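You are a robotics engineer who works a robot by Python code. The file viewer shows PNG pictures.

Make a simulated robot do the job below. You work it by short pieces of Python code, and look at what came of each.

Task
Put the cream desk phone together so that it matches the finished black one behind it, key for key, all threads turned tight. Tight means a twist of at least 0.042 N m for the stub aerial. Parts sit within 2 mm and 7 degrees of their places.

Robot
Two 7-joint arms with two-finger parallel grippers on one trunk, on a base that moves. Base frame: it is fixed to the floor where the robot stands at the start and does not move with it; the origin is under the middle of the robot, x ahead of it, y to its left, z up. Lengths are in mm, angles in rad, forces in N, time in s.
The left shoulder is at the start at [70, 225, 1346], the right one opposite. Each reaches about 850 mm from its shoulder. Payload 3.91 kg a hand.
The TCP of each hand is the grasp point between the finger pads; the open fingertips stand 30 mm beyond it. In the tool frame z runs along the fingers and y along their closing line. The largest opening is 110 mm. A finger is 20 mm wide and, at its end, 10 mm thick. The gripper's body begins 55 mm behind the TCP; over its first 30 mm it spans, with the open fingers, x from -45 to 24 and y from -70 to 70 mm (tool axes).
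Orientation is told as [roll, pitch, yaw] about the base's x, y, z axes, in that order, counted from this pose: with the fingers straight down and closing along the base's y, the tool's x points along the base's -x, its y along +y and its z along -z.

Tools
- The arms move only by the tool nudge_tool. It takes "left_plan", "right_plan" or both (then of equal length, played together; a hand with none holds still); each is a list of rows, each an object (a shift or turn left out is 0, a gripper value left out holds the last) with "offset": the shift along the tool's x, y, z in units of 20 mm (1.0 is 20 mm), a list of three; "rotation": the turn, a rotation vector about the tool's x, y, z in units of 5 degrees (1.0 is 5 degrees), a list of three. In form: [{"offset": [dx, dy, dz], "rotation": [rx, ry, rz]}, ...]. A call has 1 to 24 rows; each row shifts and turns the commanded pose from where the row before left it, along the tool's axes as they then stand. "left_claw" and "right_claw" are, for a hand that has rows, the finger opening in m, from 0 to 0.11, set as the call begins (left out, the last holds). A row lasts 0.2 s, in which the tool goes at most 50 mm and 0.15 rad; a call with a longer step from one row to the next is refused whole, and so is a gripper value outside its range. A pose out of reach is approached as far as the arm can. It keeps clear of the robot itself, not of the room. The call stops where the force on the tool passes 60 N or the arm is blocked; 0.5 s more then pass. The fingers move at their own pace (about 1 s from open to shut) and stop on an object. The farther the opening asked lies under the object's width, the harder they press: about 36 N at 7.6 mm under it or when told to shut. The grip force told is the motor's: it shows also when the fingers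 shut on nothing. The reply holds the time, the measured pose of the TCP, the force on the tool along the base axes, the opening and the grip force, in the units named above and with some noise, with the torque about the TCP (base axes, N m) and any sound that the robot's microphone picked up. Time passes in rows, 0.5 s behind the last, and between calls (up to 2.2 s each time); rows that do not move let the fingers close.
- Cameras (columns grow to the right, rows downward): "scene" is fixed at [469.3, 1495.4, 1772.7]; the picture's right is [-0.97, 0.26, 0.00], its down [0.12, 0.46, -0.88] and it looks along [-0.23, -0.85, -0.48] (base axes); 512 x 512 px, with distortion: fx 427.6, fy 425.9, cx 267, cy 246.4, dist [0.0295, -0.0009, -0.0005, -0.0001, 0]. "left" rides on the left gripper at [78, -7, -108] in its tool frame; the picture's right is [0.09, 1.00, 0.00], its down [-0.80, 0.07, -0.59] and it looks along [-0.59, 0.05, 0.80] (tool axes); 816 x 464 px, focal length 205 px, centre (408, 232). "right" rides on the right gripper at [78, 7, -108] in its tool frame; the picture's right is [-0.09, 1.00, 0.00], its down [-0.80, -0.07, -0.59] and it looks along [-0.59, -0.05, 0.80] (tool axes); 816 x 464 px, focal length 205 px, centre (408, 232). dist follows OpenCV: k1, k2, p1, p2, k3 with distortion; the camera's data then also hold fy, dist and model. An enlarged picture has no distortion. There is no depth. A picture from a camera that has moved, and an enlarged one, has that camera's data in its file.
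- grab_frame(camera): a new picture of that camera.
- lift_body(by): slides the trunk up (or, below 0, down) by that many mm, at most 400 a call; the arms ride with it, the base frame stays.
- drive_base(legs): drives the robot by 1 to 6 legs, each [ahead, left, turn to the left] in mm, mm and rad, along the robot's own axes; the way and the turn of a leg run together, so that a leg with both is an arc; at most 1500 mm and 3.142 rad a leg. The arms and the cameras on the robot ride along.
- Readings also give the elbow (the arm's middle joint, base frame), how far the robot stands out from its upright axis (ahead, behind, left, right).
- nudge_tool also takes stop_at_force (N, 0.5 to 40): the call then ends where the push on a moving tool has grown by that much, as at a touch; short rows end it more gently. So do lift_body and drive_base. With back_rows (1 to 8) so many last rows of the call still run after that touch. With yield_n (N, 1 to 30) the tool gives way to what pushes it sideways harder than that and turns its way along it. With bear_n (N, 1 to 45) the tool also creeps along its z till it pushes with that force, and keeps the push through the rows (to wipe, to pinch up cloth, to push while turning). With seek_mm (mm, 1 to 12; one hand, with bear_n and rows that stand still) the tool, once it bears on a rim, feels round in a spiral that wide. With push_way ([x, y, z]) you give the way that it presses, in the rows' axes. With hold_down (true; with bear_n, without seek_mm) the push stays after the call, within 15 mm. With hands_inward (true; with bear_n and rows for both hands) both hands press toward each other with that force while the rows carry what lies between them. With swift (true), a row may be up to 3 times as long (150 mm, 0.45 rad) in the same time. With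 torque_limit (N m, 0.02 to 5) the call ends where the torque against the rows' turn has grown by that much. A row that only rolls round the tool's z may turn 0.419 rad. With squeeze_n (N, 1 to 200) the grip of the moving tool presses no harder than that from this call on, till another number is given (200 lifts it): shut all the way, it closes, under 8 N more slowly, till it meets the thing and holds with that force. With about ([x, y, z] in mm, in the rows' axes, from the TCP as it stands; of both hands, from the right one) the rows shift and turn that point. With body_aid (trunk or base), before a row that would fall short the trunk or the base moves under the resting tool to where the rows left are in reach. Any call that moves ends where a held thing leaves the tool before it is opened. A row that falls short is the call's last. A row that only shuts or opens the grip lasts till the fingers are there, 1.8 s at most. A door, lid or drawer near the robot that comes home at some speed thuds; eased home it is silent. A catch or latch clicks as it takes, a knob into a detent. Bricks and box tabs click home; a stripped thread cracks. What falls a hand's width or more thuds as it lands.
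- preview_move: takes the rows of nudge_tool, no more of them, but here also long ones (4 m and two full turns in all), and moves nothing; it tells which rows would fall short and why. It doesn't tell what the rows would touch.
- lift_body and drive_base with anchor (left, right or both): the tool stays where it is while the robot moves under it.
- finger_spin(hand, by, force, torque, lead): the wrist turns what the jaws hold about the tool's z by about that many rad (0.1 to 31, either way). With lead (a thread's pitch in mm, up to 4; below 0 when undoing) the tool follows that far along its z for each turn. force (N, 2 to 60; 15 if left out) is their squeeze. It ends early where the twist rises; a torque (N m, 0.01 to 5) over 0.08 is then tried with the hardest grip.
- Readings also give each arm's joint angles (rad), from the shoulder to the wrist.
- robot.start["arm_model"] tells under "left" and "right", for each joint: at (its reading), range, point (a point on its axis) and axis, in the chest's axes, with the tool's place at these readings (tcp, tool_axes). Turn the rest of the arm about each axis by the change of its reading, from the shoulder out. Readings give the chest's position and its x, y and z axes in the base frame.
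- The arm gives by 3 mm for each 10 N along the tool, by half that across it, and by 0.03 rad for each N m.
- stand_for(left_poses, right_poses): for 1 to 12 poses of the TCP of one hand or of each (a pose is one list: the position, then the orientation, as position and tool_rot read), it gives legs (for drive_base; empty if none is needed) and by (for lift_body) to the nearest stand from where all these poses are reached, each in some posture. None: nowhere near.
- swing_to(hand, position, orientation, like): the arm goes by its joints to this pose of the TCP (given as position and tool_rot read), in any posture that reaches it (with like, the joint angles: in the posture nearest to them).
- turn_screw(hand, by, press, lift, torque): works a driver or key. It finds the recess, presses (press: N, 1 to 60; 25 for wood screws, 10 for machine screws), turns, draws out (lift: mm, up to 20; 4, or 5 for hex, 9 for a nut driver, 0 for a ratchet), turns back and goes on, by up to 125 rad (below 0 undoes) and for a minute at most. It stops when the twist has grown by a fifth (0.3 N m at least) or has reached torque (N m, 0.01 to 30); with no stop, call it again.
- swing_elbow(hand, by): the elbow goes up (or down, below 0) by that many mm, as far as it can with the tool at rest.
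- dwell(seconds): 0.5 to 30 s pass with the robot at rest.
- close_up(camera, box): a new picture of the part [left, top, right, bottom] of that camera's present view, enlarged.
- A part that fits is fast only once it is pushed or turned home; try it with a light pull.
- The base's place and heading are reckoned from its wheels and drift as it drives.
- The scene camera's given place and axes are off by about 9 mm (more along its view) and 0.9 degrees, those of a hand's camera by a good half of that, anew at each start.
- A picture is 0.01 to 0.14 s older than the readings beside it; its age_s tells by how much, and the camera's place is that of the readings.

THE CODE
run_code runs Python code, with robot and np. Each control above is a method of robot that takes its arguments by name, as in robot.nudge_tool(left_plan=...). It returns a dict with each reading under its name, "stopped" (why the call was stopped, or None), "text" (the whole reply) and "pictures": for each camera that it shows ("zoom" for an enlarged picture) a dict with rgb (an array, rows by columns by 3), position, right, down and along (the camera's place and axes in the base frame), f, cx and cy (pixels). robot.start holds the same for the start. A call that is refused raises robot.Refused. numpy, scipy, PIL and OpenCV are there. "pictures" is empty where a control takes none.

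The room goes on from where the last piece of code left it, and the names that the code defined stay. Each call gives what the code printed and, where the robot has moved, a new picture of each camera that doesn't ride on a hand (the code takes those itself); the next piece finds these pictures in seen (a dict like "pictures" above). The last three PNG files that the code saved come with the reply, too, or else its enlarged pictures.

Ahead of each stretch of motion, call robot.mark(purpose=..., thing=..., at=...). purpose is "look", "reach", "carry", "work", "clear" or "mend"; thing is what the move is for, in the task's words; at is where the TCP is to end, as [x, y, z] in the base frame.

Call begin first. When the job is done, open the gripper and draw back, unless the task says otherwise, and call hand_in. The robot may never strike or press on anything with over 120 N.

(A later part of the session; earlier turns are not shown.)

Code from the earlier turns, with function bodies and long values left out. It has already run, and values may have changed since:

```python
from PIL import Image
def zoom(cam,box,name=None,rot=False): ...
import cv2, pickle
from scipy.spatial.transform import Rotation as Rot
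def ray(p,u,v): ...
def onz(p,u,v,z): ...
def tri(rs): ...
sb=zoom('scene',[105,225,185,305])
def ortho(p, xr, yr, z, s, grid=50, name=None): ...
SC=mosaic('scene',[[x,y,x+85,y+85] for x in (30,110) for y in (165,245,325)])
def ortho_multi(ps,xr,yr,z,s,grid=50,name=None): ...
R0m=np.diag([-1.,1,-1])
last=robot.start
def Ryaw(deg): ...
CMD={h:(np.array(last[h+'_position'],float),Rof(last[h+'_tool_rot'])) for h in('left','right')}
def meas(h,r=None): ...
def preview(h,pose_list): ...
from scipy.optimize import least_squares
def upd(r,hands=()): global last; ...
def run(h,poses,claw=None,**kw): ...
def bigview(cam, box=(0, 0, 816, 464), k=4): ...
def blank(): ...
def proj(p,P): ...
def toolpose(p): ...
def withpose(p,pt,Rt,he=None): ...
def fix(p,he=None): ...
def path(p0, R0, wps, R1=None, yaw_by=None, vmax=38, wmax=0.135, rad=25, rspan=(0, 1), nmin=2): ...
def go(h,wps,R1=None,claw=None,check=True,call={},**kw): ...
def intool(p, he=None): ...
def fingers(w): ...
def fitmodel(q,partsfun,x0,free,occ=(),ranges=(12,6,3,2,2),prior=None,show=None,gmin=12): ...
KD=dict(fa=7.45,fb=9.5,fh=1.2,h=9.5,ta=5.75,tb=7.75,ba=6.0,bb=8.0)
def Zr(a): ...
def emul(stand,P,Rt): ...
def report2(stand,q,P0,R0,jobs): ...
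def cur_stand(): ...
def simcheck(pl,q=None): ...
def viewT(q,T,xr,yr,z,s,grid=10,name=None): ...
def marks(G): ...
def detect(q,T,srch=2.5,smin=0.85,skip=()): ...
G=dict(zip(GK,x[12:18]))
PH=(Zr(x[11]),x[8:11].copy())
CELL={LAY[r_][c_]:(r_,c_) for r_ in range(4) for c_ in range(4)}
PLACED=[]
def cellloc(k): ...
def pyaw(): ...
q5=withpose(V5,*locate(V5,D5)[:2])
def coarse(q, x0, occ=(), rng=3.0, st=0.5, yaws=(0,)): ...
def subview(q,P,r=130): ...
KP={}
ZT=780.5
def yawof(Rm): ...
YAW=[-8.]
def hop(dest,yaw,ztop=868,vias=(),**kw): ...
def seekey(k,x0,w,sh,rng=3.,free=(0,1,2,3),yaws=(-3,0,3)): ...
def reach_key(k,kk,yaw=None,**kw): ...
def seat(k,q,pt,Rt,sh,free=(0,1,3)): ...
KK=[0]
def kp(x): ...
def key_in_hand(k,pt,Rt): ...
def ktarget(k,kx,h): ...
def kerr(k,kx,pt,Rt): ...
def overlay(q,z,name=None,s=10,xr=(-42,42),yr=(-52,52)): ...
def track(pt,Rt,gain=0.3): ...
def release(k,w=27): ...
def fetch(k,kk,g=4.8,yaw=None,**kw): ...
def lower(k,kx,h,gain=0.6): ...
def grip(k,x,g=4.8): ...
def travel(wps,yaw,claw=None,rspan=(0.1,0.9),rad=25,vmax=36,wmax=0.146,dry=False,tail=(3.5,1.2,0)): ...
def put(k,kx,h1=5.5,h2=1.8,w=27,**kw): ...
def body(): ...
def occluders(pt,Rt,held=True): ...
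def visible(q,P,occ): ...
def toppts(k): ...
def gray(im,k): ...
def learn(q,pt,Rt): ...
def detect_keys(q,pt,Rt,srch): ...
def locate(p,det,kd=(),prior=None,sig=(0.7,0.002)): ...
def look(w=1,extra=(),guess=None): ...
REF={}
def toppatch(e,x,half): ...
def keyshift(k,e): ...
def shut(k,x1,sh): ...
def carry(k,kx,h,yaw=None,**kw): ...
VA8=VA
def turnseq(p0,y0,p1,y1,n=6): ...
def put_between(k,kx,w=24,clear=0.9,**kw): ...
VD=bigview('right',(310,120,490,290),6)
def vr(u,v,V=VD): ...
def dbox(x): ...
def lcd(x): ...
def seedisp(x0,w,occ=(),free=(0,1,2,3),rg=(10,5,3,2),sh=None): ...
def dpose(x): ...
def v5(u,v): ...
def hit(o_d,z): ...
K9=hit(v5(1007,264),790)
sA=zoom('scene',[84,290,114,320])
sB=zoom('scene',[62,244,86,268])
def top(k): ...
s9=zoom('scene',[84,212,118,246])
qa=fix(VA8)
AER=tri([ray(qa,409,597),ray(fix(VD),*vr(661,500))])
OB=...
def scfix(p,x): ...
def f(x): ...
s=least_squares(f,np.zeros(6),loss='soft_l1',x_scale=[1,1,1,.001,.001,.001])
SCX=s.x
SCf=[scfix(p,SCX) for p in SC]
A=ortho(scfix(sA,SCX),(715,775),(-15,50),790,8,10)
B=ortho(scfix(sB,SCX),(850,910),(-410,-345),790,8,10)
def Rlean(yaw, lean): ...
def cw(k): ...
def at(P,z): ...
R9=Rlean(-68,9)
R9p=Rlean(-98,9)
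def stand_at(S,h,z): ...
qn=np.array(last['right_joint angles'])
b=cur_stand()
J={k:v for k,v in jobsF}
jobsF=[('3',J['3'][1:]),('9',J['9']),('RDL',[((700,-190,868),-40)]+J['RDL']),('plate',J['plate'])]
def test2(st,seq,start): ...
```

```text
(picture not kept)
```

```python
FS=stand_at((385,-275),0.45,1360); print(FS)
print(test2(FS,jobsF[0][1]+jobsF[1][1],0)); print(test2(FS,jobsF[0][1][3:]+jobsF[2][1]+jobsF[3][1],0))
robot.mark(purpose='reach',thing='3 key',at=[743.5,23,817])
p0,R0=CMD['right']
r=go('right',[np.r_[p0[:2],925]],vmax=30)
def follow(r0,r1):
    # carry the commanded pose along with a move of base or trunk
    b0,b1=r0['robot x, y, heading'],r1['robot x, y, heading']; M=Zr(b1[2]-b0[2]); p,Rm=CMD['right']
    return M@(p-[b0[0],b0[1],0])+[b1[0],b1[1],0],M@Rm
r0=last; r=upd(robot.lift_body(by=-35),['left']); CMD['right']=(CMD['right'][0]-[0,0,35],CMD['right'][1]); print(r['stopped'],r['chest position'],r['right_position'])
b=last['robot x, y, heading']; d=Zr(-b[2])@[FS[0]-b[0],FS[1]-b[1],0]; th=FS[2]-b[2]
print(d,th)
r0=last; r=upd(robot.drive_base(legs=[[float(d[0]),float(d[1]),float(th)]]),['left']); print(r['text'])
CMD['right']=follow(r0,r); YAW[0]=yawof(CMD['right'][1]); print(CMD['right'][0],YAW)
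V7=bigview('right',(136,60,780,290),5)
Image.fromarray(V7['rgb'][::-1,::-1]).resize((1610,575)).save('a.png')
```

```text
(np.float64(225.4063542626195), np.float64(-105.54833066549182), 0.45, 1360)
every row is in reach
every row is in reach
right pos [ 564.7 -127.7  923.6] err [-1.32 -1.78 -1.4 ] rot err [6.88 6.14 1.32] F [-0.1, 0.3, -0.1] w 32.5 gf 0.1 stop None t 175.4
None [144.8, -2.8, 1360.4] [564.1, -126.0, 887.9]
[  80.   -101.83    0.  ] 0.449
t: 178.6
left_position: [360.4, 542.5, 1118.2]
left_tool_rot: [0.447, -0.656, 0.747]
left_force: [-0.3, -0.2, 0.4]
left_torque: [0.03, 0.01, -0.01]
left_width: 109.7
left_finger_force: 0.0
left_joint angles: [-0.347, 0.325, 0.518, 2.306, 0.168, -1.491, 0.002]
left_elbow: [87.8, 210.7, 1090.8]
right_position: [676.6, -7.3, 887.9]
right_tool_rot: [0.006, -0.004, 1.891]
right_force: [0.4, 0.7, -0.1]
right_torque: [-0.01, 0.01, 0.0]
right_width: 32.5
right_finger_force: 0.2
right_joint angles: [-0.049, -0.033, -0.183, 1.723, -0.302, -1.688, -0.953]
right_elbow: [399.2, -241.8, 1059.8]
trunk travel left (down, up): [-855.0, 85.0]
robot x, y, heading: [240.5, -82.5, 0.454]
stands out: [483.0, 265.0, 580.0, 281.0]
chest position: [243.7, -78.7, 1360.1]
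chest axes: [[0.8977, 0.4406, -0.0027], [-0.4406, 0.8977, -0.0009], [0.002, 0.0019, 1.0]]
stops so far: 1
[672.23  -8.17 890.  ] [np.float64(108.27193443679832)]
at 179 s; pictures: scene, a.png
```

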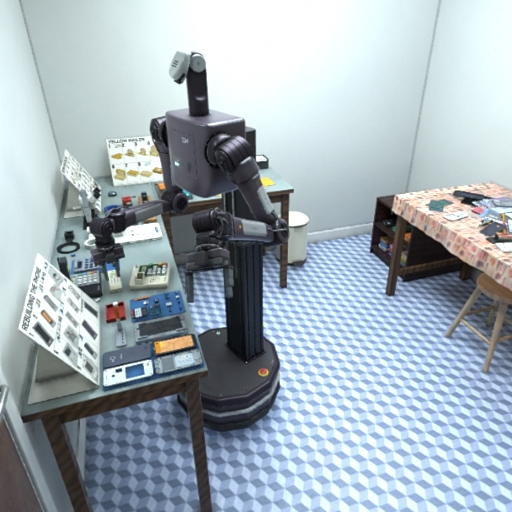

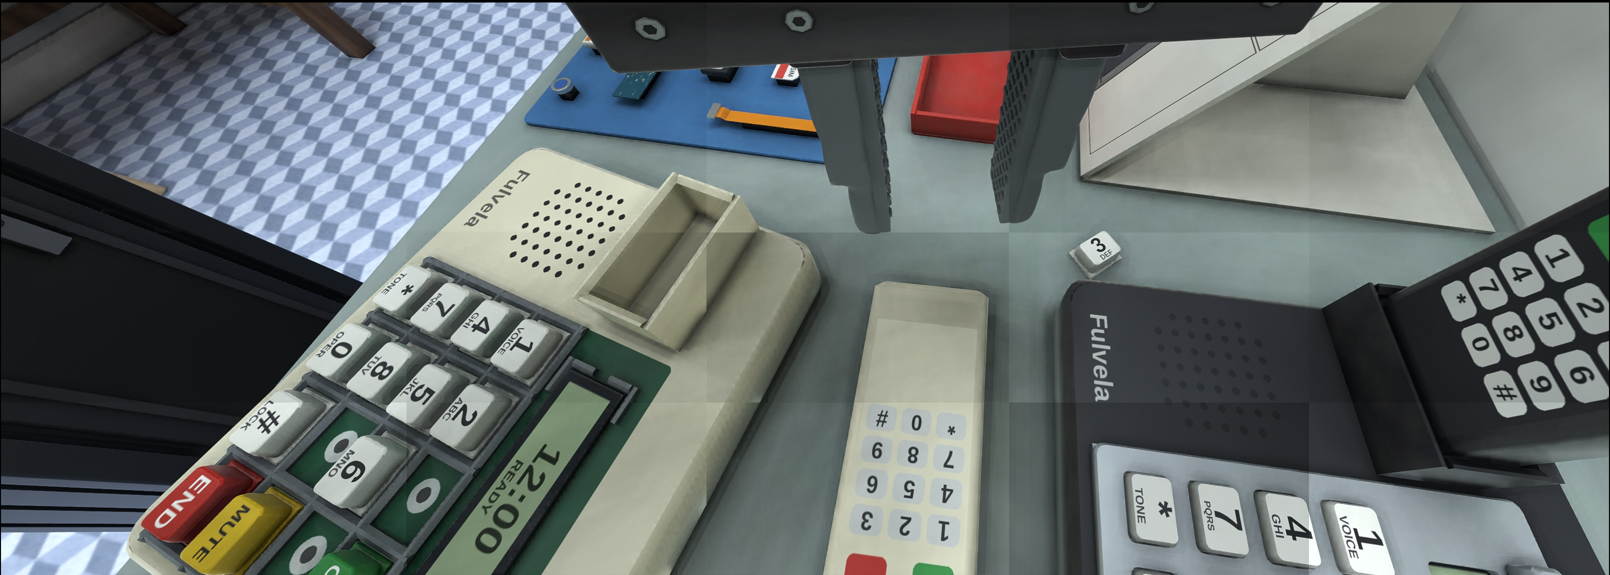

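```python
V7=bigview('right',(0,0,816,300),5); q7=fix(V7)
def v7old(u,v): return (644*5-2*u)+136*5,(230*5-2*v)+60*5
sp=onz(q7,*v7old(568,230),809.6); print('speaker seen',sp,'old',PH[0]@[0.45,76.88,0]+PH[1])
PHold=PH; T0=(PH[0],PH[1]+sp-(PH[0]@[0.45,76.88,0]+PH[1])); PH=T0
skip=[('d',)+CELL[k] for k in PLACED]
for it in range(2):
    pt,Rt=toolpose(V7); det=detect(q7,PH,skip=skip,smin=0.8); kd=detect_keys(q7,pt,Rt,3)
    M,_=marks(G); Lc=np.array([M[a[0]] for a in det]+[a[0] for a in kd]); U=np.array([a[1] for a in det+kd])
    p2,R2,info=locate(V7,det,kd,sig=(5,0.004)); print(info)
    # move the phone instead of the hand
    dy=np.radians(yawof(Rt)-yawof(R2)); PH=(Zr(dy)@PH[0],Zr(dy)@(PH[1]-p2)+pt); PH[1][2]=PHold[1][2]
pm=(pt+meas('right')[0])/2; print(PH[1],pyaw(),'old',PHold[1],pt,meas('right')[0])
def o2n(P): return PH[0]@PHold[0].T@(np.array(P,float)-PHold[1])+PH[1]
p2,R2,info=locate(V7,det,kd); print(info,p2); q7=withpose(V7,p2,R2); CMD['right']=((p2+pt+meas('right')[0])/3,Ryaw(yawof(R2)))
KK[0]=0; x0=np.r_[o2n([743.5,23,ZT]),np.radians(135)]; sh=[]
qq=subview(q7,x0[:3]); x_=coarse(qq,x0,rng=4,st=0.4,yaws=(-6,-3,0,3,6)); x3,*s_=fitmodel(qq,kp,x_,[0,1,3],ranges=(3,2,2),show=sh); print(x3[:3],np.degrees(x3[3]),s_,x0)
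KP['3']=x3
Image.fromarray(np.hstack([ortho(q7,(700,800),(-30,80),z,6,10) for z in (780.5,809.6)])).save('a.png')
```

```text
speaker seen [521.9  -27.12 809.6 ] old [523.18 -29.98 809.64]
{'n': (48, 13), 'rms': 1.5, 'd': [-0.1, -1.5, -1.4], 'sd': [0.11, 0.19, 0.23]}
{'n': (48, 13), 'rms': 1.4, 'd': [0.0, -0.0, -1.3], 'sd': [0.11, 0.19, 0.23]}
[ 511.63 -102.45  809.64] -7.479446408408519 old [ 512.41 -106.1   809.64] [676.39  -6.5  889.6 ] [676.6  -7.3 887.9]
{'n': (48, 13), 'rms': 1.5, 'd': [-0.0, -0.0, -1.3], 'sd': [0.1, 0.17, 0.21]} [676.35  -6.5  888.34]
[741.83  26.14 780.5 ] 135.4297545895828 [0.4023817776081481, 75, 0.7066666666666667] [742.18  27.62 780.5    2.36]
at 179 s; pictures: a.png
```

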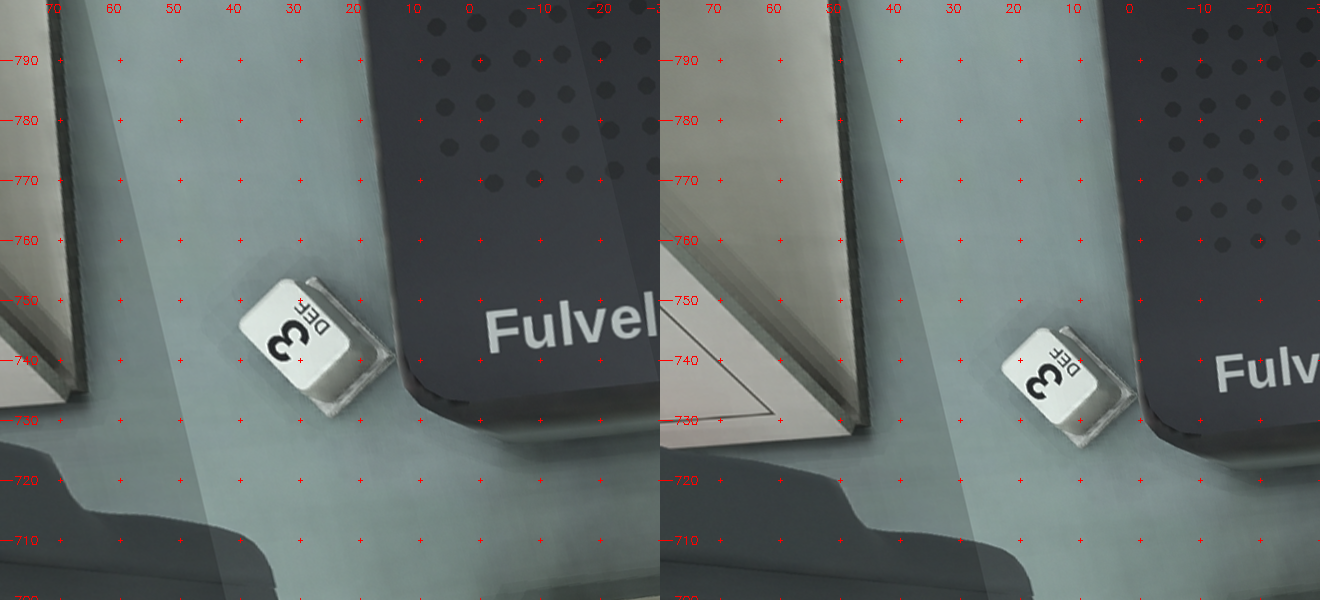

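```python
qh=intool(V7)
Tf=(np.array([[0,0,-1],[0,1,0],[1,0,0.]]),np.zeros(3))   # local X=up, Y=left, Z=-forward
a=viewT(qh,Tf,(-36,60),(-50,50),9.6,7,5)
# the sign's side edge
for uv in((1082,178),(1250,90),(1400,12)):
    o,d=ray(q7,*v7old(*uv)); n=np.array([np.sin(np.radians(-4)),np.cos(np.radians(4)),0]); c=np.array([734,67,783.]); t=(c-o)@n/(d@n); print(o+t*d)
b=ortho(withpose(V7,p2,R2),(620,760),(-220,20),804.5,5,20)
Image.fromarray(a).save('a.png'); Image.fromarray(b).save('b.png')
```

```text
[733.46  66.96 781.99]
[779.79  70.2  855.15]
[805.61  72.01 895.5 ]
at 179 s; pictures: a.png, b.png
```

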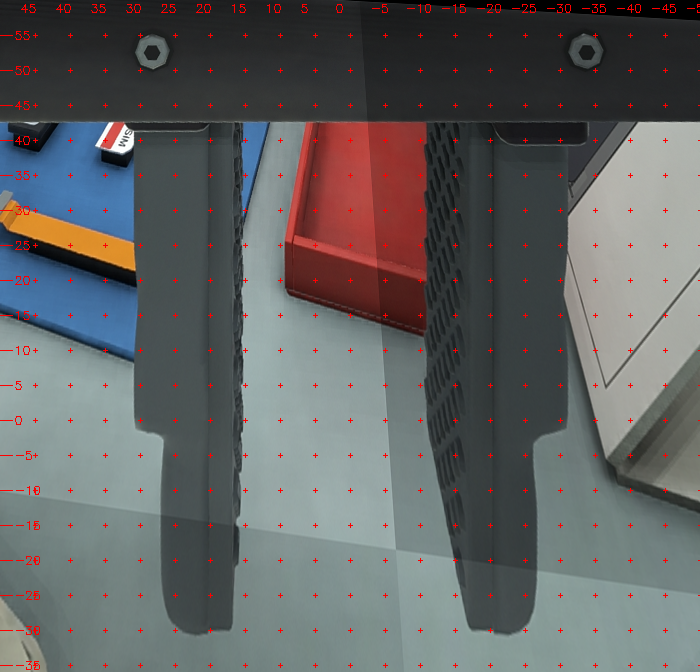

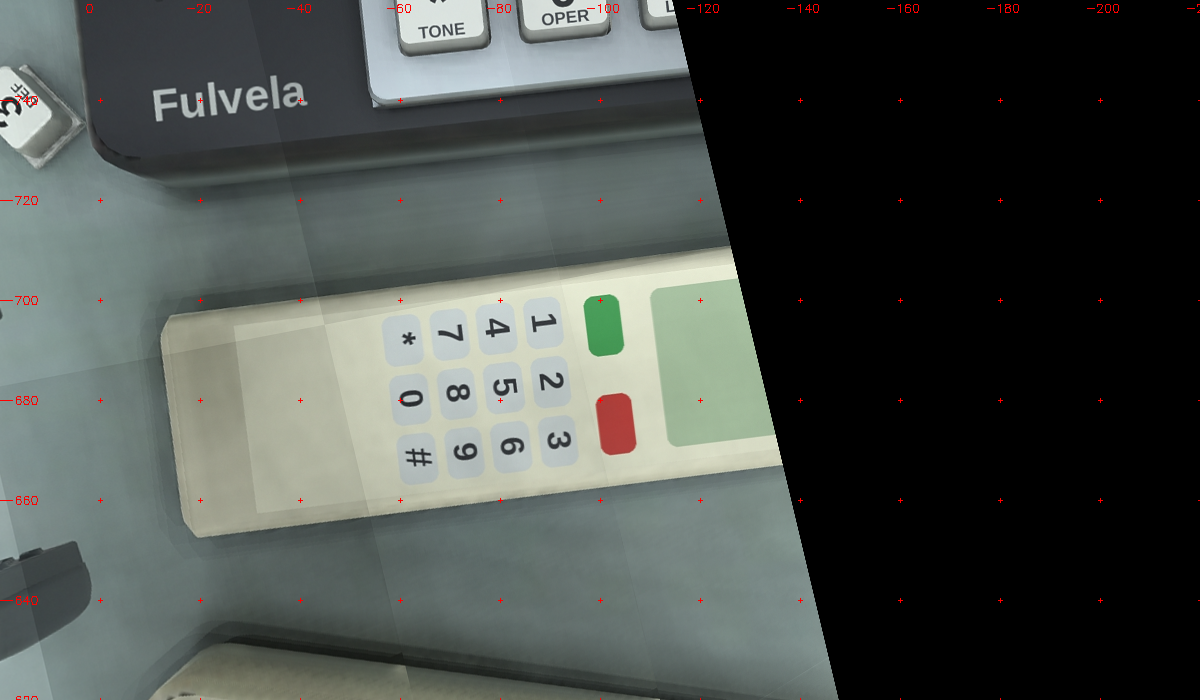

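```python
def keyshot(): return zoom('right',[330,170,466,247]) if HI[0] else zoom('right',[330,178,466,255])
HI=[False]
KK[0]=3; k='3'; y3=np.degrees(KP[k][3])-90
robot.mark(purpose='reach',thing='3 key',at=[float(KP[k][0]),float(KP[k][1]),817])
dest=np.r_[KP[k][:2],843]+Zr(np.radians(y3))@[3,0,0]
p0=CMD['right'][0]
r=travel([np.r_[dest[:2],872],dest],y3,claw=20,rspan=(0,0.75))
HI[0]=True; sh=[]; pt,Rt=toolpose(keyshot()); pt=(pt+meas('right')[0]+CMD['right'][0])/3
x0=key_in_hand(k,pt,Rt); print('  expect',x0[:3],np.degrees(x0[3]))
x,e,s=seekey(k,x0,r['right_width'],sh); HI[0]=False
V=bigview('right',(290,120,520,280),4); Image.fromarray(V['rgb'][::-1,::-1]).save('a.png')
im=ortho(intool(V),(-35,35),(-45,45),x[2]+29.1,8,5)
for s_ in(-1,1): cv2.rectangle(im,(int((45-s_*10)*8),int((35-9.7)*8)),(int((45-s_*20.6)*8),int((35+9.7)*8)),(0,255,0),1)
Image.fromarray(im).save('b.png')
```

```text
sim n 13 True mg 0.33 j 6 elb [ 148. -198. -287.] q6@cam -1.64 end [ 0.21 -0.07 -0.24  1.29  0.19 -1.51 -0.27]
right pos [744.   27.2 843.8] err [ 0.06 -1.07  0.8 ] rot err [-1.49  7.06  5.09] F [0.1, -0.7, 0.9] w 20.3 gf 0.1 stop None t 181.5
  expect [ -2.41   0.18 -63.2 ] -0.18989954685477176
  key 3 [ -2.86  -1.75 -63.27] yaw -1.5 [  0.19 137.     0.98]
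at 181 s; pictures: scene, a.png, b.png
```

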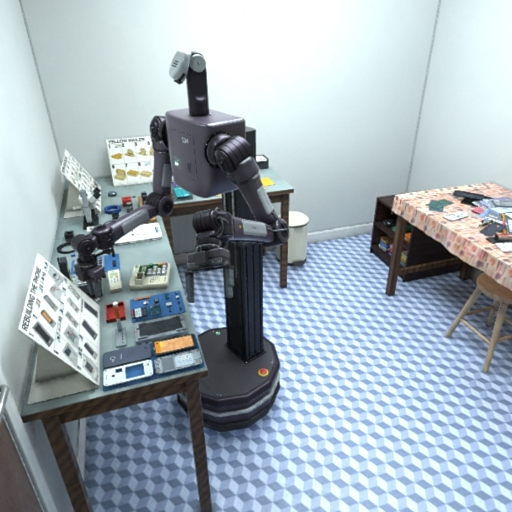

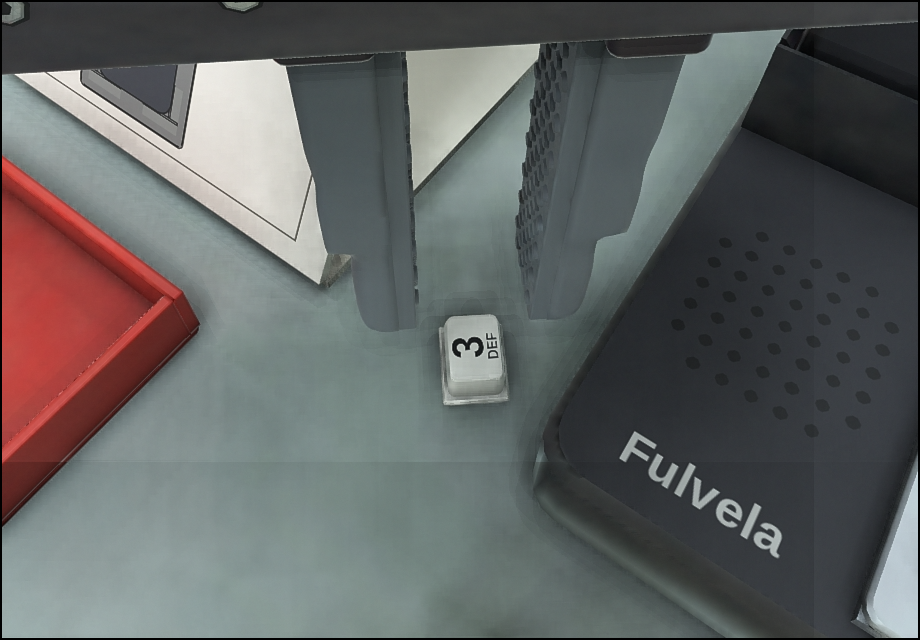

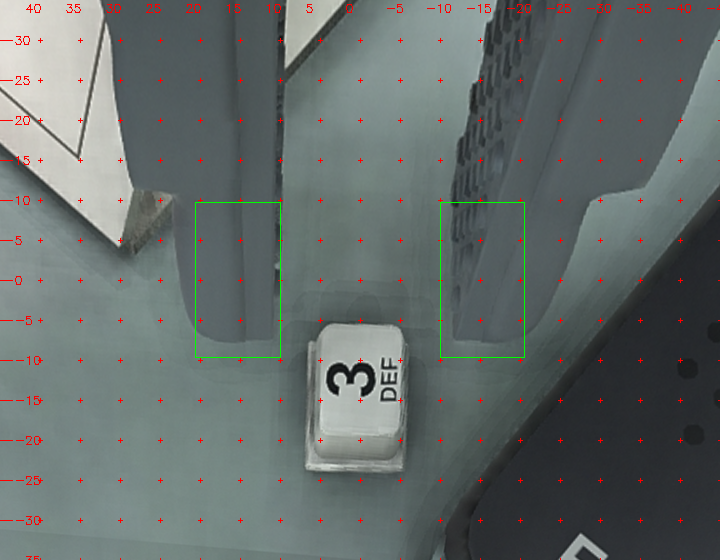

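```python
def grip2(k,x,g,fx=0.,n=6,gain=0.8):
    p0,R0=CMD['right']; Hh=HB(R0)
    d=np.array([(x[0]-fx)*gain,x[1]*gain,x[2]+KD['h']-g+30*np.cos(np.radians(LEAN[0]))]); R1=Zr(x[3])@R0 if abs(x[3])>0.012 else R0
    ss=np.r_[np.arange(1,n)/(n-1)*0.94,1]
    r=run('right',[(p0+Hh@(d*[min(1,s*3),min(1,s*3),s]),R1) for s in ss],stop_at_force=5)
    assert not r['stopped']
    sh=[]; x1,e,s=seekey(k,[fx,0,-30-KD['h']+g,0],r['right_width'],sh,rng=2.1)
    return x1,sh
LEAN=[0.]
def HB(Rt): return Rt@Rlean(0,LEAN[0]).T
def shut(k,x1,sh,fx=0):
    assert abs(x1[0]-fx)<2.5 and abs(x1[1])<1.8 and -37.6<x1[2]<-33.2, x1
    t=gray(toppatch(keyshot(),x1,6.5),k); REF[k]=(t[15:-15] if KK[0]%2==0 else t[:,18:-18],x1)
    r=run('right',[CMD['right']],claw=0,squeeze_n=12)
    w=r['right_width']; assert abs(w-(15.8 if KK[0]%2==0 else 11.8))<1.0 and r['right_finger_force']>6
    e=keyshot(); x2,m=keyshift(k,e); assert m>0.6
    sh.append(cv2.resize(e['rgb'][40:340,280:580],(400,400))); x2[1]=0; return x2
x1,sh2=grip2('3',x,3.4,fx=-3); kx=shut('3',x1,sh2,fx=-3)
Image.fromarray(np.hstack(sh2)).save('a.png')
tp,tR=ktarget('3',kx,7); print(tp,yawof(tR)); hop(tp,yawof(tR),ztop=878,dry=True,rspan=(0.2,0.9))
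```

```text
right pos [745.   26.8 815.6] err [-0.01 -0.58 -0.36] rot err [-0.58  7.79  5.83] F [-0.5, -0.2, -0.3] w 20.3 gf 0.0 stop None t 183.0
  key 3 [ -2.96  -0.44 -34.43] yaw 0.1 [  0.26 156.     0.92]
right pos [744.6  26.6 815.3] err [-0.41 -0.78 -0.66] rot err [2.95 7.02 3.84] F [0.9, 0.0, -0.3] w 11.7 gf 11.8 stop None t 184.8
  held 3 [ -2.65  -0.05 -34.43] match 0.94
[ 537.28 -120.79  851.06] -97.47944640840853
  sim n 25 True mg 0.02 j 5 elb [ 149. -197. -287.] q6@cam -1.67 end [-0.49  0.02 -0.43  1.98  1.33 -1.39  1.22]
every row is in reach
at 185 s; pictures: scene, a.png
```

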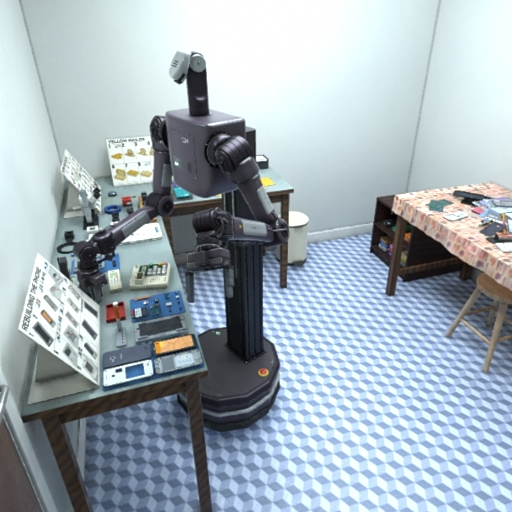

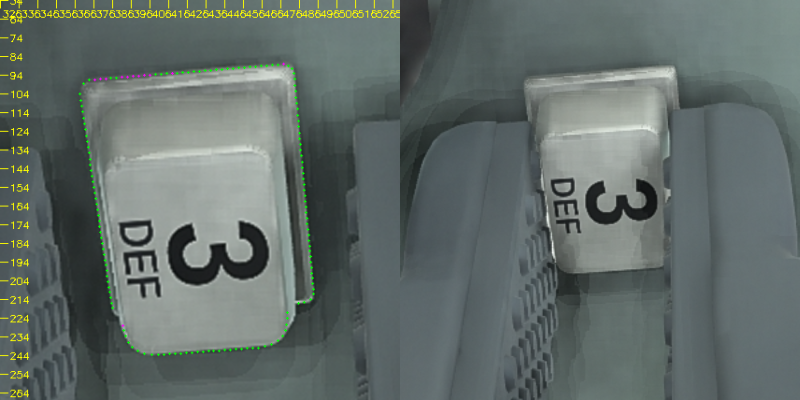

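```python
im=put_between('3',kx,w=22,ztop=866,vias=[(640,-112,866)],rspan=(0.17,0.9)); Image.fromarray(im).save('a.png'); print(last['right_joint angles'],last['right_elbow'])
q,pt,Rt,info=look(extra=[[75,-40,0],[75,40,0]]); overlay(q,9.63,'b.png',8,(-42,75));
```

```text
grip depth 5.2
  sim n 24 True mg 0.02 j 5 elb [ 149. -197. -287.] q6@cam -1.62 end [-0.48  0.03 -0.45  1.98  1.36 -1.4   1.22]
right pos [ 535.2 -120.9  852.9] err [-2.08 -0.11  0.03] rot err [3.14 8.67 4.35] F [0.2, -0.1, -0.9] w 11.7 gf 11.9 stop None t 189.8
  look [ 536.36 -119.17  853.05] yaw -97.2 {'n': (46, 10), 'rms': 1.5, 'd': [0.9, 2.2, 0.6], 'sd': [0.11, 0.06, 0.14]} vs CMD [-0.92  1.62  0.18]
  held 3 [ -2.67  -0.04 -34.43] match 0.86
  off cell [-1.75  1.51  8.99] deg [0.05 1.02 0.25]
right pos [ 537.2 -122.3  851.2] err [-0.95 -0.7   1.16] rot err [2.88 6.69 3.06] F [-0.4, -0.6, 0.2] w 11.7 gf 11.7 stop None t 190.6
  look [ 537.59 -120.27  850.49] yaw -97.2 {'n': (46, 10), 'rms': 1.6, 'd': [-0.3, 2.8, 0.7], 'sd': [0.1, 0.06, 0.14]} vs CMD [-0.56  1.33  0.45]
  off cell [-0.37  0.56  6.43] deg [0.02 1.   0.24]
  fingertips over neighbours 1.2
right pos [ 537.3 -122.2  850.9] err [-0.85 -0.6   0.86] rot err [1.15 8.93 3.06] F [-0.3, -0.5, -0.3] w 21.9 gf 0.1 stop None t 191.3
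  look [ 537.84 -120.23  850.17] yaw -97.2 {'n': (46, 11), 'rms': 1.6, 'd': [-0.2, 2.7, 0.7], 'sd': [0.09, 0.05, 0.11]} vs CMD [-0.31  1.37  0.14]
[-0.518, 0.091, -0.449, 2.012, 1.145, -1.419, 1.449] [292.7, -329.8, 1089.2]
  look [ 537.84 -120.23  850.17] yaw -97.2 {'n': (46, 12), 'rms': 1.6, 'd': [-0.2, 2.7, 0.7], 'sd': [0.09, 0.05, 0.1]} vs CMD [-0.22  0.96  0.1 ]
at 191 s; pictures: scene, a.png, b.png
```

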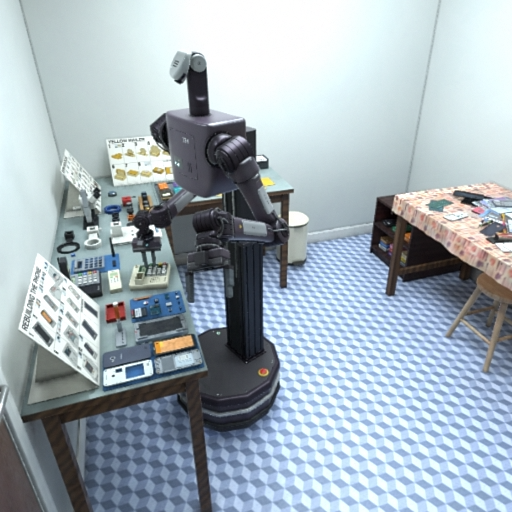

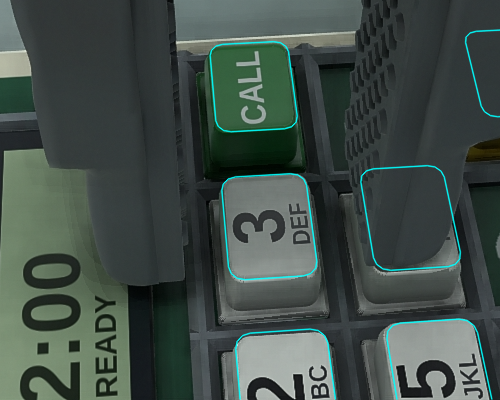

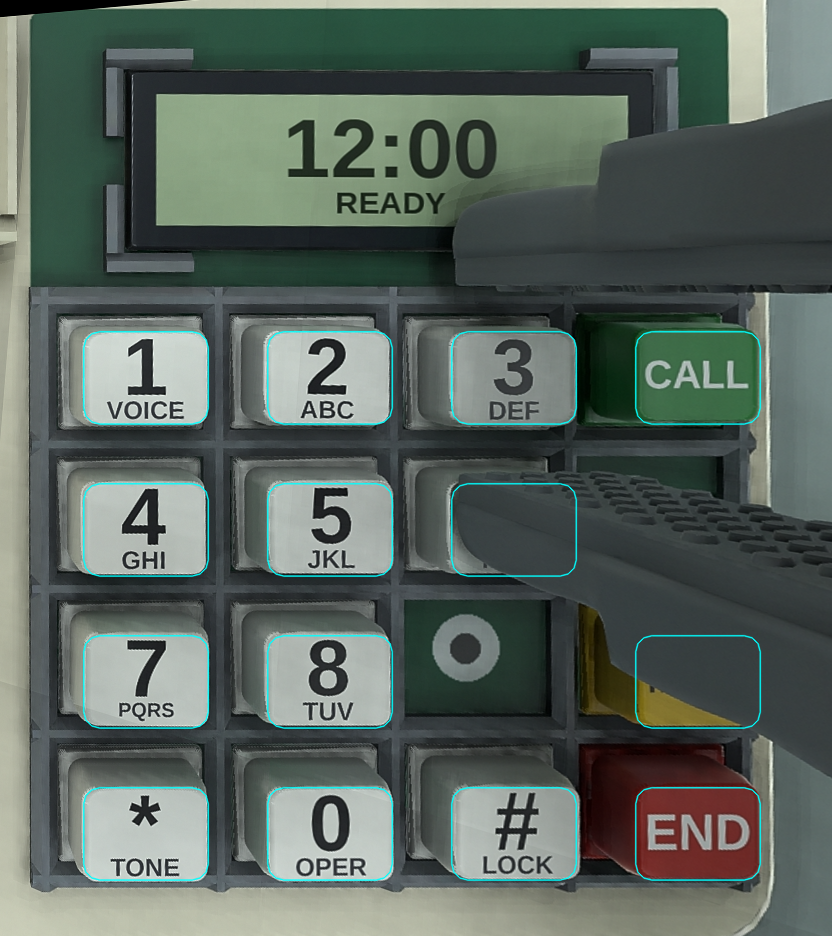

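```python
def RL(): return Rlean(0,LEAN[0])
def intool(p,he=None): return withpose(p,np.zeros(3),RL(),he)
_fingers0=fingers; _body0=body
def fingers(w): return [V@(RL()@R0m).T for V in _fingers0(w)]
def body(): return [V@(RL()@R0m).T for V in _body0()]
def occluders(pt,Rt,held=True):
    Hh=HB(Rt); o=fingers(last['right_width'])+body()
    if last['right_finger_force']>3: o=o+[np.array([[x,y,z] for x in(-13,15) for y in(-10,10) for z in(-37,-24)])]
    return [V@Hh.T+pt for V in o]
def yawof(Rm): y=Rm[:,1]; return np.degrees(np.arctan2(-y[0],y[1]))
def key_in_hand(k,pt,Rt):
    Hh=HB(Rt); a=KP[k][3]+KK[0]*np.pi/2-np.radians(yawof(Rt)); return np.r_[Hh.T@(KP[k][:3]-pt),(a+np.pi)%(2*np.pi)-np.pi]
def keyerr(loc,kx,pt,Rt):
    Hh=HB(Rt); d=PH[0].T@(pt+Hh@np.array(kx[:3])-PH[1])-loc
    e=Rot.from_matrix(PH[0].T@Hh@Zr(kx[3])).as_euler('xyz'); return d,np.degrees(e)
def travel(wps,yaw,claw=None,rspan=(0.1,0.9),rad=25,vmax=36,wmax=0.146,dry=False,tail=(3.5,1.2,0),R1=None,**kw):
    p0,R0=CMD['right']; y0=YAW[0]+((yawof(R0)-YAW[0]+180)%360-180); dy=np.radians(yaw-y0)
    end=np.array(wps[-1],float); wps=list(wps[:-1])+[end+[0,0,7 if tail else 0]]
    pl=path(p0,R0,wps,Rlean(yaw,LEAN[0]) if R1 is None else R1,yaw_by=dy,vmax=vmax,wmax=wmax,rad=rad,rspan=rspan)
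    pl+=[(end+[0,0,t],pl[-1][1]) for t in tail]
    simcheck(pl); sub=pl if len(pl)<=24 else [pl[i] for i in np.linspace(0,len(pl)-1,24).round().astype(int)]
    t=preview('right',sub)['text']
    if dry: print(t[:200]); return pl
    if 'every row' not in t: raise Exception(t)
    while pl:
        n=len(pl) if len(pl)<=24 else min(24,len(pl)-len(tail)-1)
        r=run('right',pl[:n],claw,**kw); pl=pl[n:]; claw=None
        if r['stopped']: raise Exception(r['stopped'])
    YAW[0]=yaw
    return r
KK[0]=0; sh=[]; qq=subview(q5,K9); x_=coarse(qq,np.r_[K9[:2],ZT,np.radians(22)],rng=2,st=0.4,yaws=(-4,0,4)); x9,*s_=fitmodel(qq,kp,x_,[0,1,3],ranges=(2,1.5)); print(x9[:3],np.degrees(x9[3]))
dyw=np.radians(pyaw())-np.arctan2(PHold[0][1,0],PHold[0][0,0])
KP['9']=np.r_[o2n(x9[:3]),x9[3]+dyw]; KP['RDL']=np.r_[o2n([880.5,-378,ZT]),np.radians(105)+dyw]; AERT=o2n(AER[0]); print(KP['9'],KP['RDL'],AERT)
KK[0]=3; LEAN[0]=9.; y9=np.degrees(KP['9'][3])-90
dest=np.r_[KP['9'][:2],860]+Zr(np.radians(y9))@[-18,0,0]; p0=CMD['right'][0]
robot.mark(purpose='reach',thing='9 key',at=[float(KP['9'][0]),float(KP['9'][1]),817])
r=travel([np.r_[p0[:2],868],(760,-190,868),(790,-420,866),dest],y9,rad=70,tail=(),rspan=(0.1,0.8),claw=None)
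V9=bigview('right',(200,100,620,290),4); Image.fromarray(V9['rgb'][::-1,::-1]).save('a.png'); print(r['right_joint angles'])
```

```text
[ 779.4  -627.74  780.5 ] 21.20071215405497
[ 780.81 -622.96  780.5     0.37] [ 880.86 -372.81  780.5     1.84] [ 699.98 -316.26  883.14]
  sim n 20 True mg 0.27 j 5 elb [  66. -256. -298.] q6@cam -1.53 end [ 0.15  0.36  1.1   1.12  0.25 -1.36  0.27]
right pos [ 774.5 -608.7  856.4] err [ 0.27 -2.49 -3.6 ] rot err [ 5.73  7.54 -5.18] F [0.3, -1.6, -0.4] w 21.9 gf 0.1 stop None t 196.4
[0.145, 0.356, 1.11, 1.119, 0.258, -1.365, 0.262]
at 196 s; pictures: scene, a.png
```

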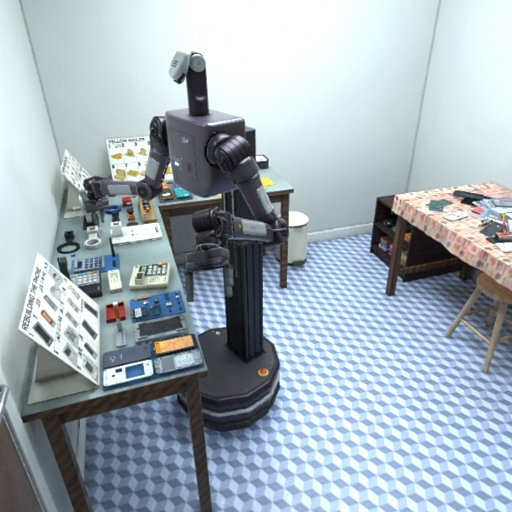

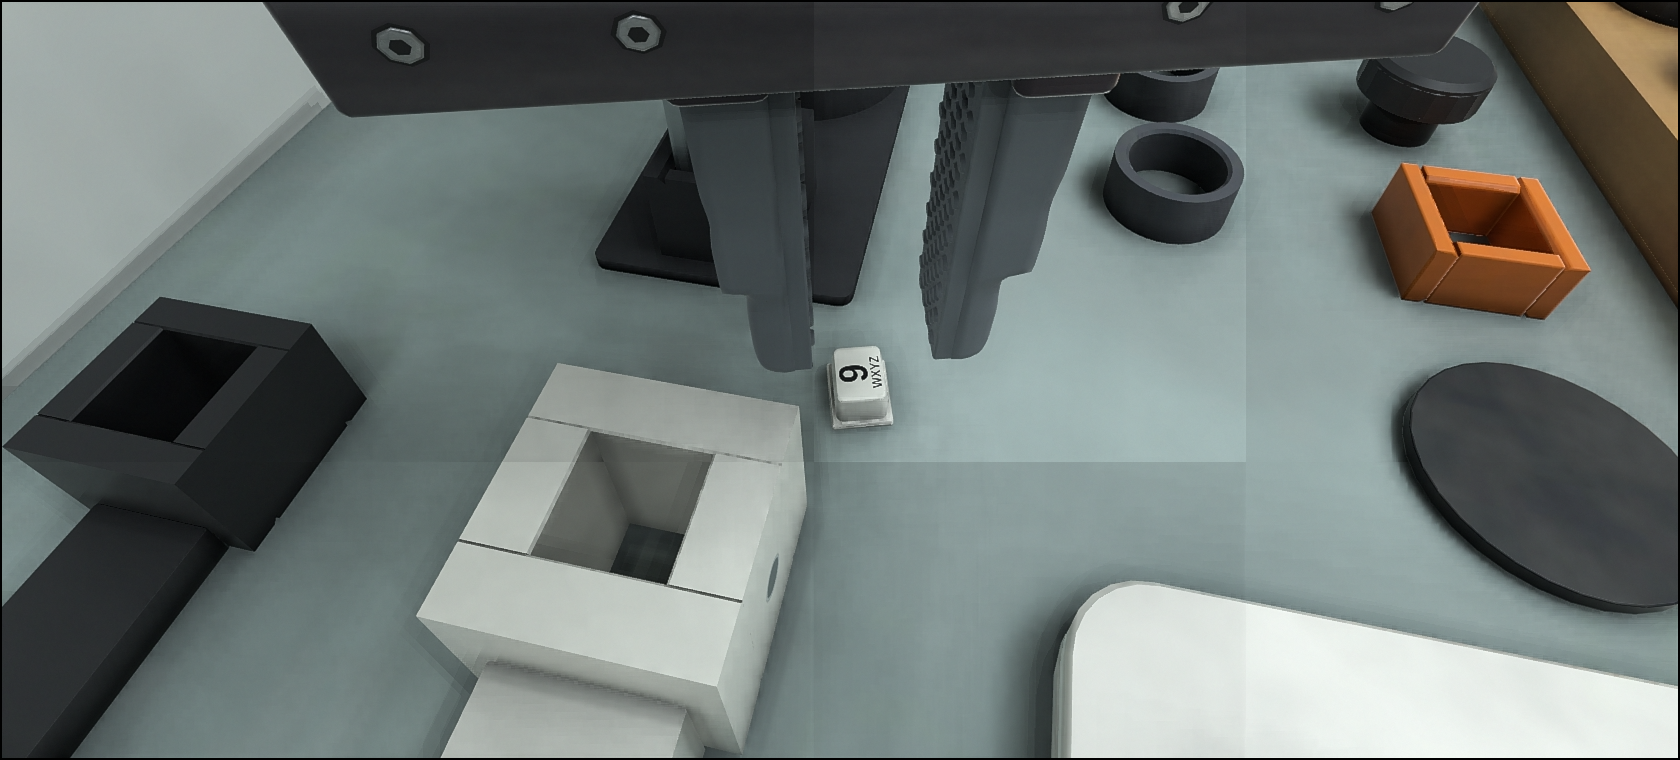

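```python
k='9'; pt,Rt=toolpose(V9); x0=key_in_hand(k,pt,Rt); qq=subview(intool(V9),x0[:3]); sh=[]
x_=coarse(qq,x0,rng=6,st=0.4,yaws=(-3,0,3)); x,*s_=fitmodel(qq,kp,x_,[0,1,3],ranges=(3,2,2),show=sh); print(x0,x,s_)
qh=intool(V9); print('block corners rel key',[ (onz(qh,*vr(u,v,V9),x[2]+40)-x[:3]) for u,v in((798,407),(557,363))],'base plate corner',onz(qh,*vr(852,300,V9),x[2]+3)-x[:3])
p0,R0=CMD['right']; Hh=HB(R0); fx=4.7
dest=p0+Hh@[x[0]-fx,x[1],x[2]+48]
r=travel([p0+Hh@[x[0]-fx,x[1],-6],dest],YAW[0]+np.degrees(x[3]),rad=10,vmax=8,rspan=(0,0.5),tail=(3,1,0),claw=None,stop_at_force=5)
x,e,s=seekey(k,[fx,0,-48,0],r['right_width'],sh)
assert np.abs(x[:2]-[fx,0]).max()<3
x1,sh2=grip2(k,x,2.6,fx=fx,n=4,gain=0.6)
Image.fromarray(np.hstack(sh+sh2)).save('a.png')
```

```text
[ 15.04   0.95 -76.26   0.01] [ 19.05   0.4  -76.26   0.01] [0.19716979458112935, 73, 0.9452054794520548]
block corners rel key [array([-28.78,  14.56,  40.  ]), array([-13.92,  62.54,  40.  ])] base plate corner [28.84 -0.8   3.  ]
  sim n 8 True mg 0.65 j 6 elb [ 117. -348. -267.] q6@cam -1.35 end [ 0.19  0.42  1.12  0.93  0.22 -1.25  0.26]
right pos [ 777.6 -622.   827.3] err [-2.25 -2.58 -4.44] rot err [ 7.65 10.59 -2.5 ] F [-1.5, 0.2, -0.1] w 21.9 gf 0.0 stop None t 198.5
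  key 9 [  4.35   0.8  -47.76] yaw -0.9 [  0.23 147.     0.97]
right pos [ 778.8 -620.9  815.6] err [-1.41 -1.85 -5.05] rot err [ 6.41 14.14 -6.62] F [-0.2, -0.1, -0.2] w 21.9 gf 0.0 stop None t 199.6
  key 9 [  3.71   0.22 -36.61] yaw 0.2 [  0.23 150.     0.98]
at 200 s; pictures: scene, a.png
```

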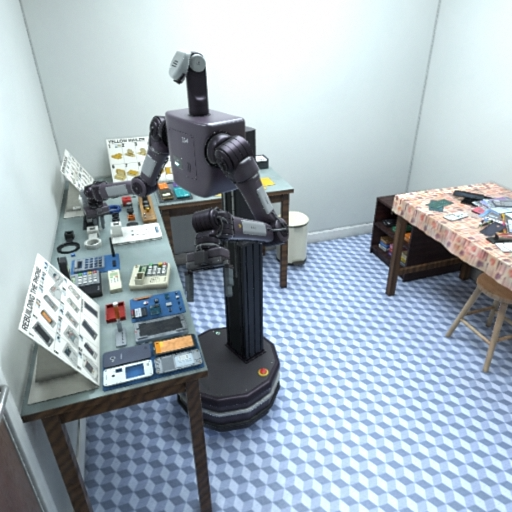

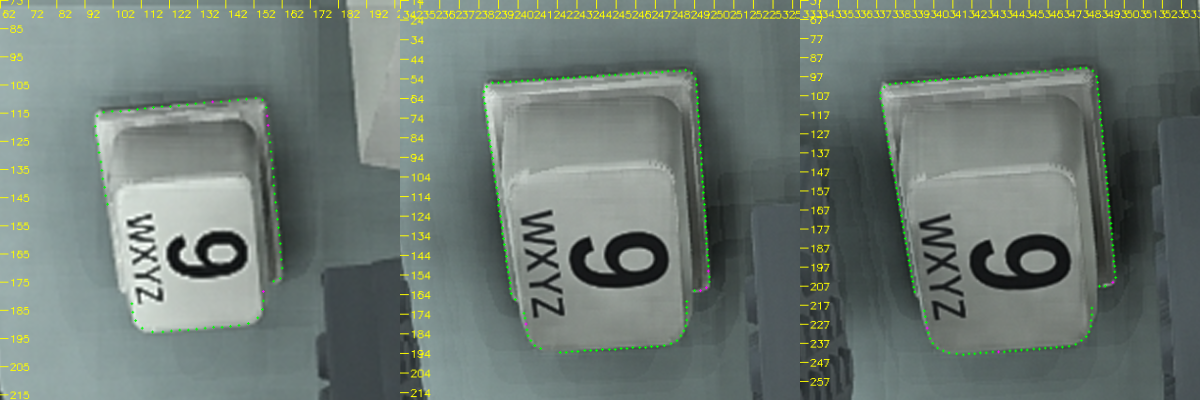

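```python
kx=shut('9',x1,sh2,fx=4.7); Image.fromarray(np.hstack(sh2)).save('a.png')
def retrack(gain=0.7,n=1):
    p,Rm=CMD['right']; pm,Rr=meas('right'); e=Rot.from_matrix(Rr@Rm.T).as_rotvec()
    CMD['right']=(p+gain*(pm-p),Rot.from_rotvec(e*gain).as_matrix()@Rm)
retrack(0.7)
def ktarget(k,kx,h):
    kk=np.r_[kx[:3],kx[3]-KK[0]*np.pi/2]; Hh=PH[0]@Zr(-kk[3]); return PH[0]@(cellloc(k)+[0,0,h])+PH[1]-Hh@kk[:3],Hh@RL()
g=kx[2]+29.63+KD['h']+1.5; print('lowest tip depth',g)
tp,tR=ktarget('9',kx,g+4); p0,R0=CMD['right']
robot.mark(purpose='carry',thing='9 key',at=(tp-[0,0,3]).tolist())
r=travel([np.r_[p0[:2],872]+HB(R0)@[-6,0,0],(790,-420,872),(755,-190,872),np.r_[tp[:2],874],tp],yawof(tR),rad=40,rspan=(0.25,0.85))
q,pt,Rt,info=look(); x2,m=keyshift('9',keyshot()); d,e=kerr('9',kx,pt,Rt); track(pt,Rt)
zoom('right',[330,175,466,252],'b.png',True);
```

```text
right pos [ 777.9 -620.7  817.6] err [-2.31 -1.65 -3.05] rot err [ 5.38  8.45 -2.88] F [0.3, -1.0, 0.2] w 11.6 gf 13.9 stop None t 200.8
  held 9 [  4.75   0.05 -36.61] match 0.95
lowest tip depth 4.154645161779699
  sim n 25 True mg 0.23 j 6 elb [  71. -273. -295.] q6@cam -1.52 end [-0.21  0.49 -1.    1.98  1.16 -1.68  2.05]
right pos [ 504.8 -110.7  869.2] err [ 0.04 -0.85 -0.82] rot err [-2.    7.23  1.23] F [0.0, -0.2, -0.3] w 11.6 gf 13.6 stop None t 206.0
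right pos [ 501.  -109.2  852.5] err [ 0.43 -0.69 -1.9 ] rot err [-2.    7.23  1.23] F [0.3, 0.4, 0.1] w 11.6 gf 13.0 stop None t 207.1
  look [ 501.12 -107.11  852.58] yaw -97.4 {'n': (45, 9), 'rms': 1.7, 'd': [1.3, 1.1, -1.2], 'sd': [0.09, 0.07, 0.12]} vs CMD [ 0.55  1.4  -1.82]
  held 9 [  4.78   0.04 -36.61] match 0.75
  off cell [0.07 1.47 6.33] deg [0.01 0.47 0.1 ]
at 207 s; pictures: scene, a.png, b.png
```

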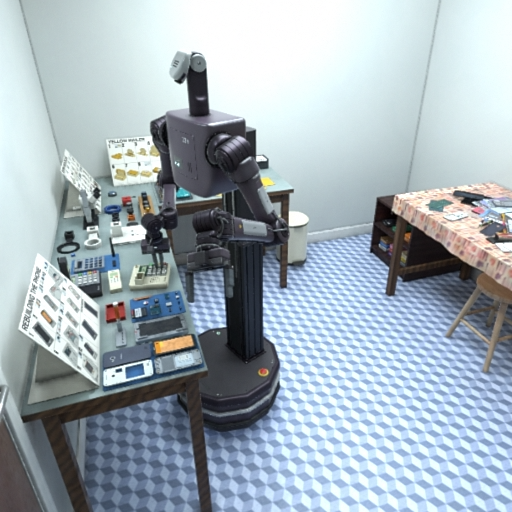

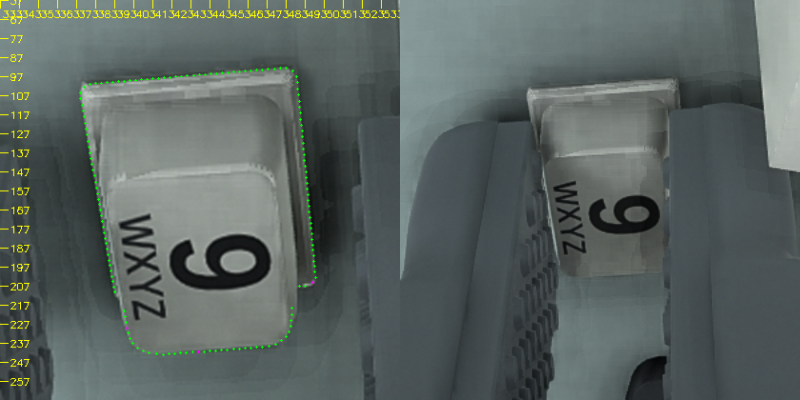

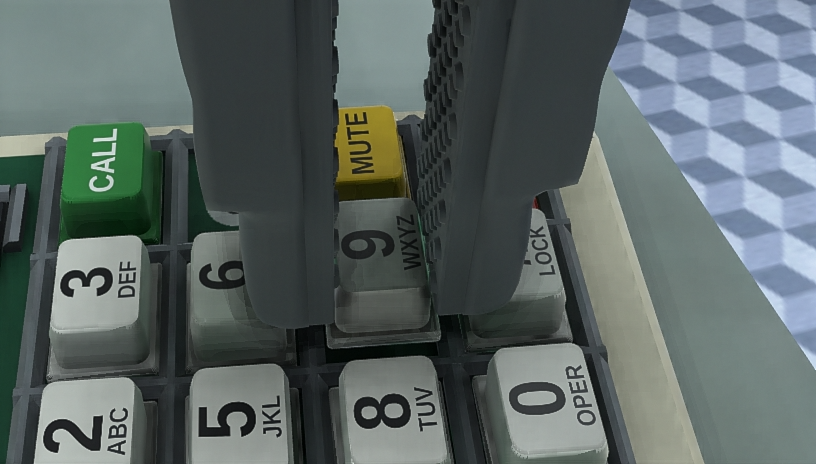

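```python
d=lower('9',kx,g+0.7,0.85)
print('tips over neighbours',d[2]-g)
assert np.abs(d[:2]).max()<0.8 and d[2]-g>0.1 and last['right_force'][2]<1.6
Image.fromarray(release('9',22)).save('a.png')
```

```text
right pos [ 500.7 -110.2  852.2] err [ 0.19 -0.88 -0.38] rot err [-2.26  5.27  1.02] F [0.5, -0.9, -0.8] w 11.6 gf 13.3 stop None t 207.6
  look [ 501.31 -108.12  852.26] yaw -97.4 {'n': (44, 9), 'rms': 1.8, 'd': [0.6, 2.6, -0.4], 'sd': [0.09, 0.06, 0.12]} vs CMD [ 0.81  1.2  -0.31]
  off cell [0.41 0.49 6.02] deg [0.01 0.44 0.08]
tips over neighbours 1.8659690382143426
right pos [ 501.  -111.   853.1] err [ 0.49 -1.68  0.52] rot err [-4.    7.48  2.7 ] F [1.0, 0.1, -0.4] w 21.6 gf 0.0 stop None t 208.4
  look [ 500.53 -108.88  852.7 ] yaw -97.4 {'n': (42, 10), 'rms': 1.8, 'd': [0.7, 1.4, -0.1], 'sd': [0.08, 0.07, 0.12]} vs CMD [0.03 0.44 0.12]
at 208 s; pictures: scene, a.png
```

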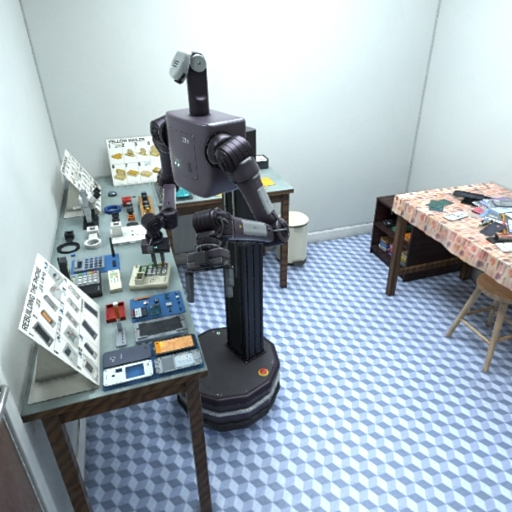

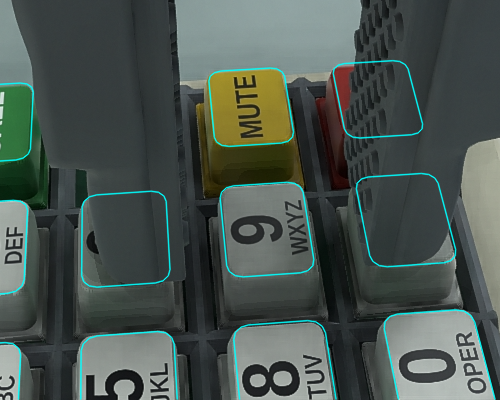

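```python
retrack(0.3); LEAN[0]=0.; KK[0]=3; k='RDL'; yr=np.degrees(KP[k][3])-90; p0=CMD['right'][0]
robot.mark(purpose='reach',thing='RDL key',at=[float(KP[k][0]),float(KP[k][1]),817])
r=travel([np.r_[p0[:2],870],(750,-195,868),np.r_[KP[k][:2],864],np.r_[KP[k][:2],ZT+51]],yr,rad=40,rspan=(0.06,0.85))
sh=[]; x,e,s=seekey(k,[0,0,-51,0],r['right_width'],sh,rng=6,yaws=(-6,-3,0,3,6))
VR=bigview('right',(200,60,760,290),4); Image.fromarray(VR['rgb'][::-1,::-1]).resize((1680,690)).save('b.png'); Image.fromarray(np.hstack(sh)).save('a.png')
```

```text
sim n 21 True mg 0.3 j 6 elb [  72. -231. -300.] q6@cam -1.58 end [ 0.32  0.29  0.66  0.99 -0.14 -1.42 -0.38]
right pos [ 880.  -374.   829.8] err [-0.86 -1.19 -1.7 ] rot err [ 0.79 -2.89  0.01] F [-0.4, -0.3, 0.0] w 21.6 gf 0.0 stop None t 213.5
  key RDL [ -0.51  -1.47 -51.42] yaw 0.6 [  0.25 142.     0.96]
at 214 s; pictures: scene, b.png, a.png
```

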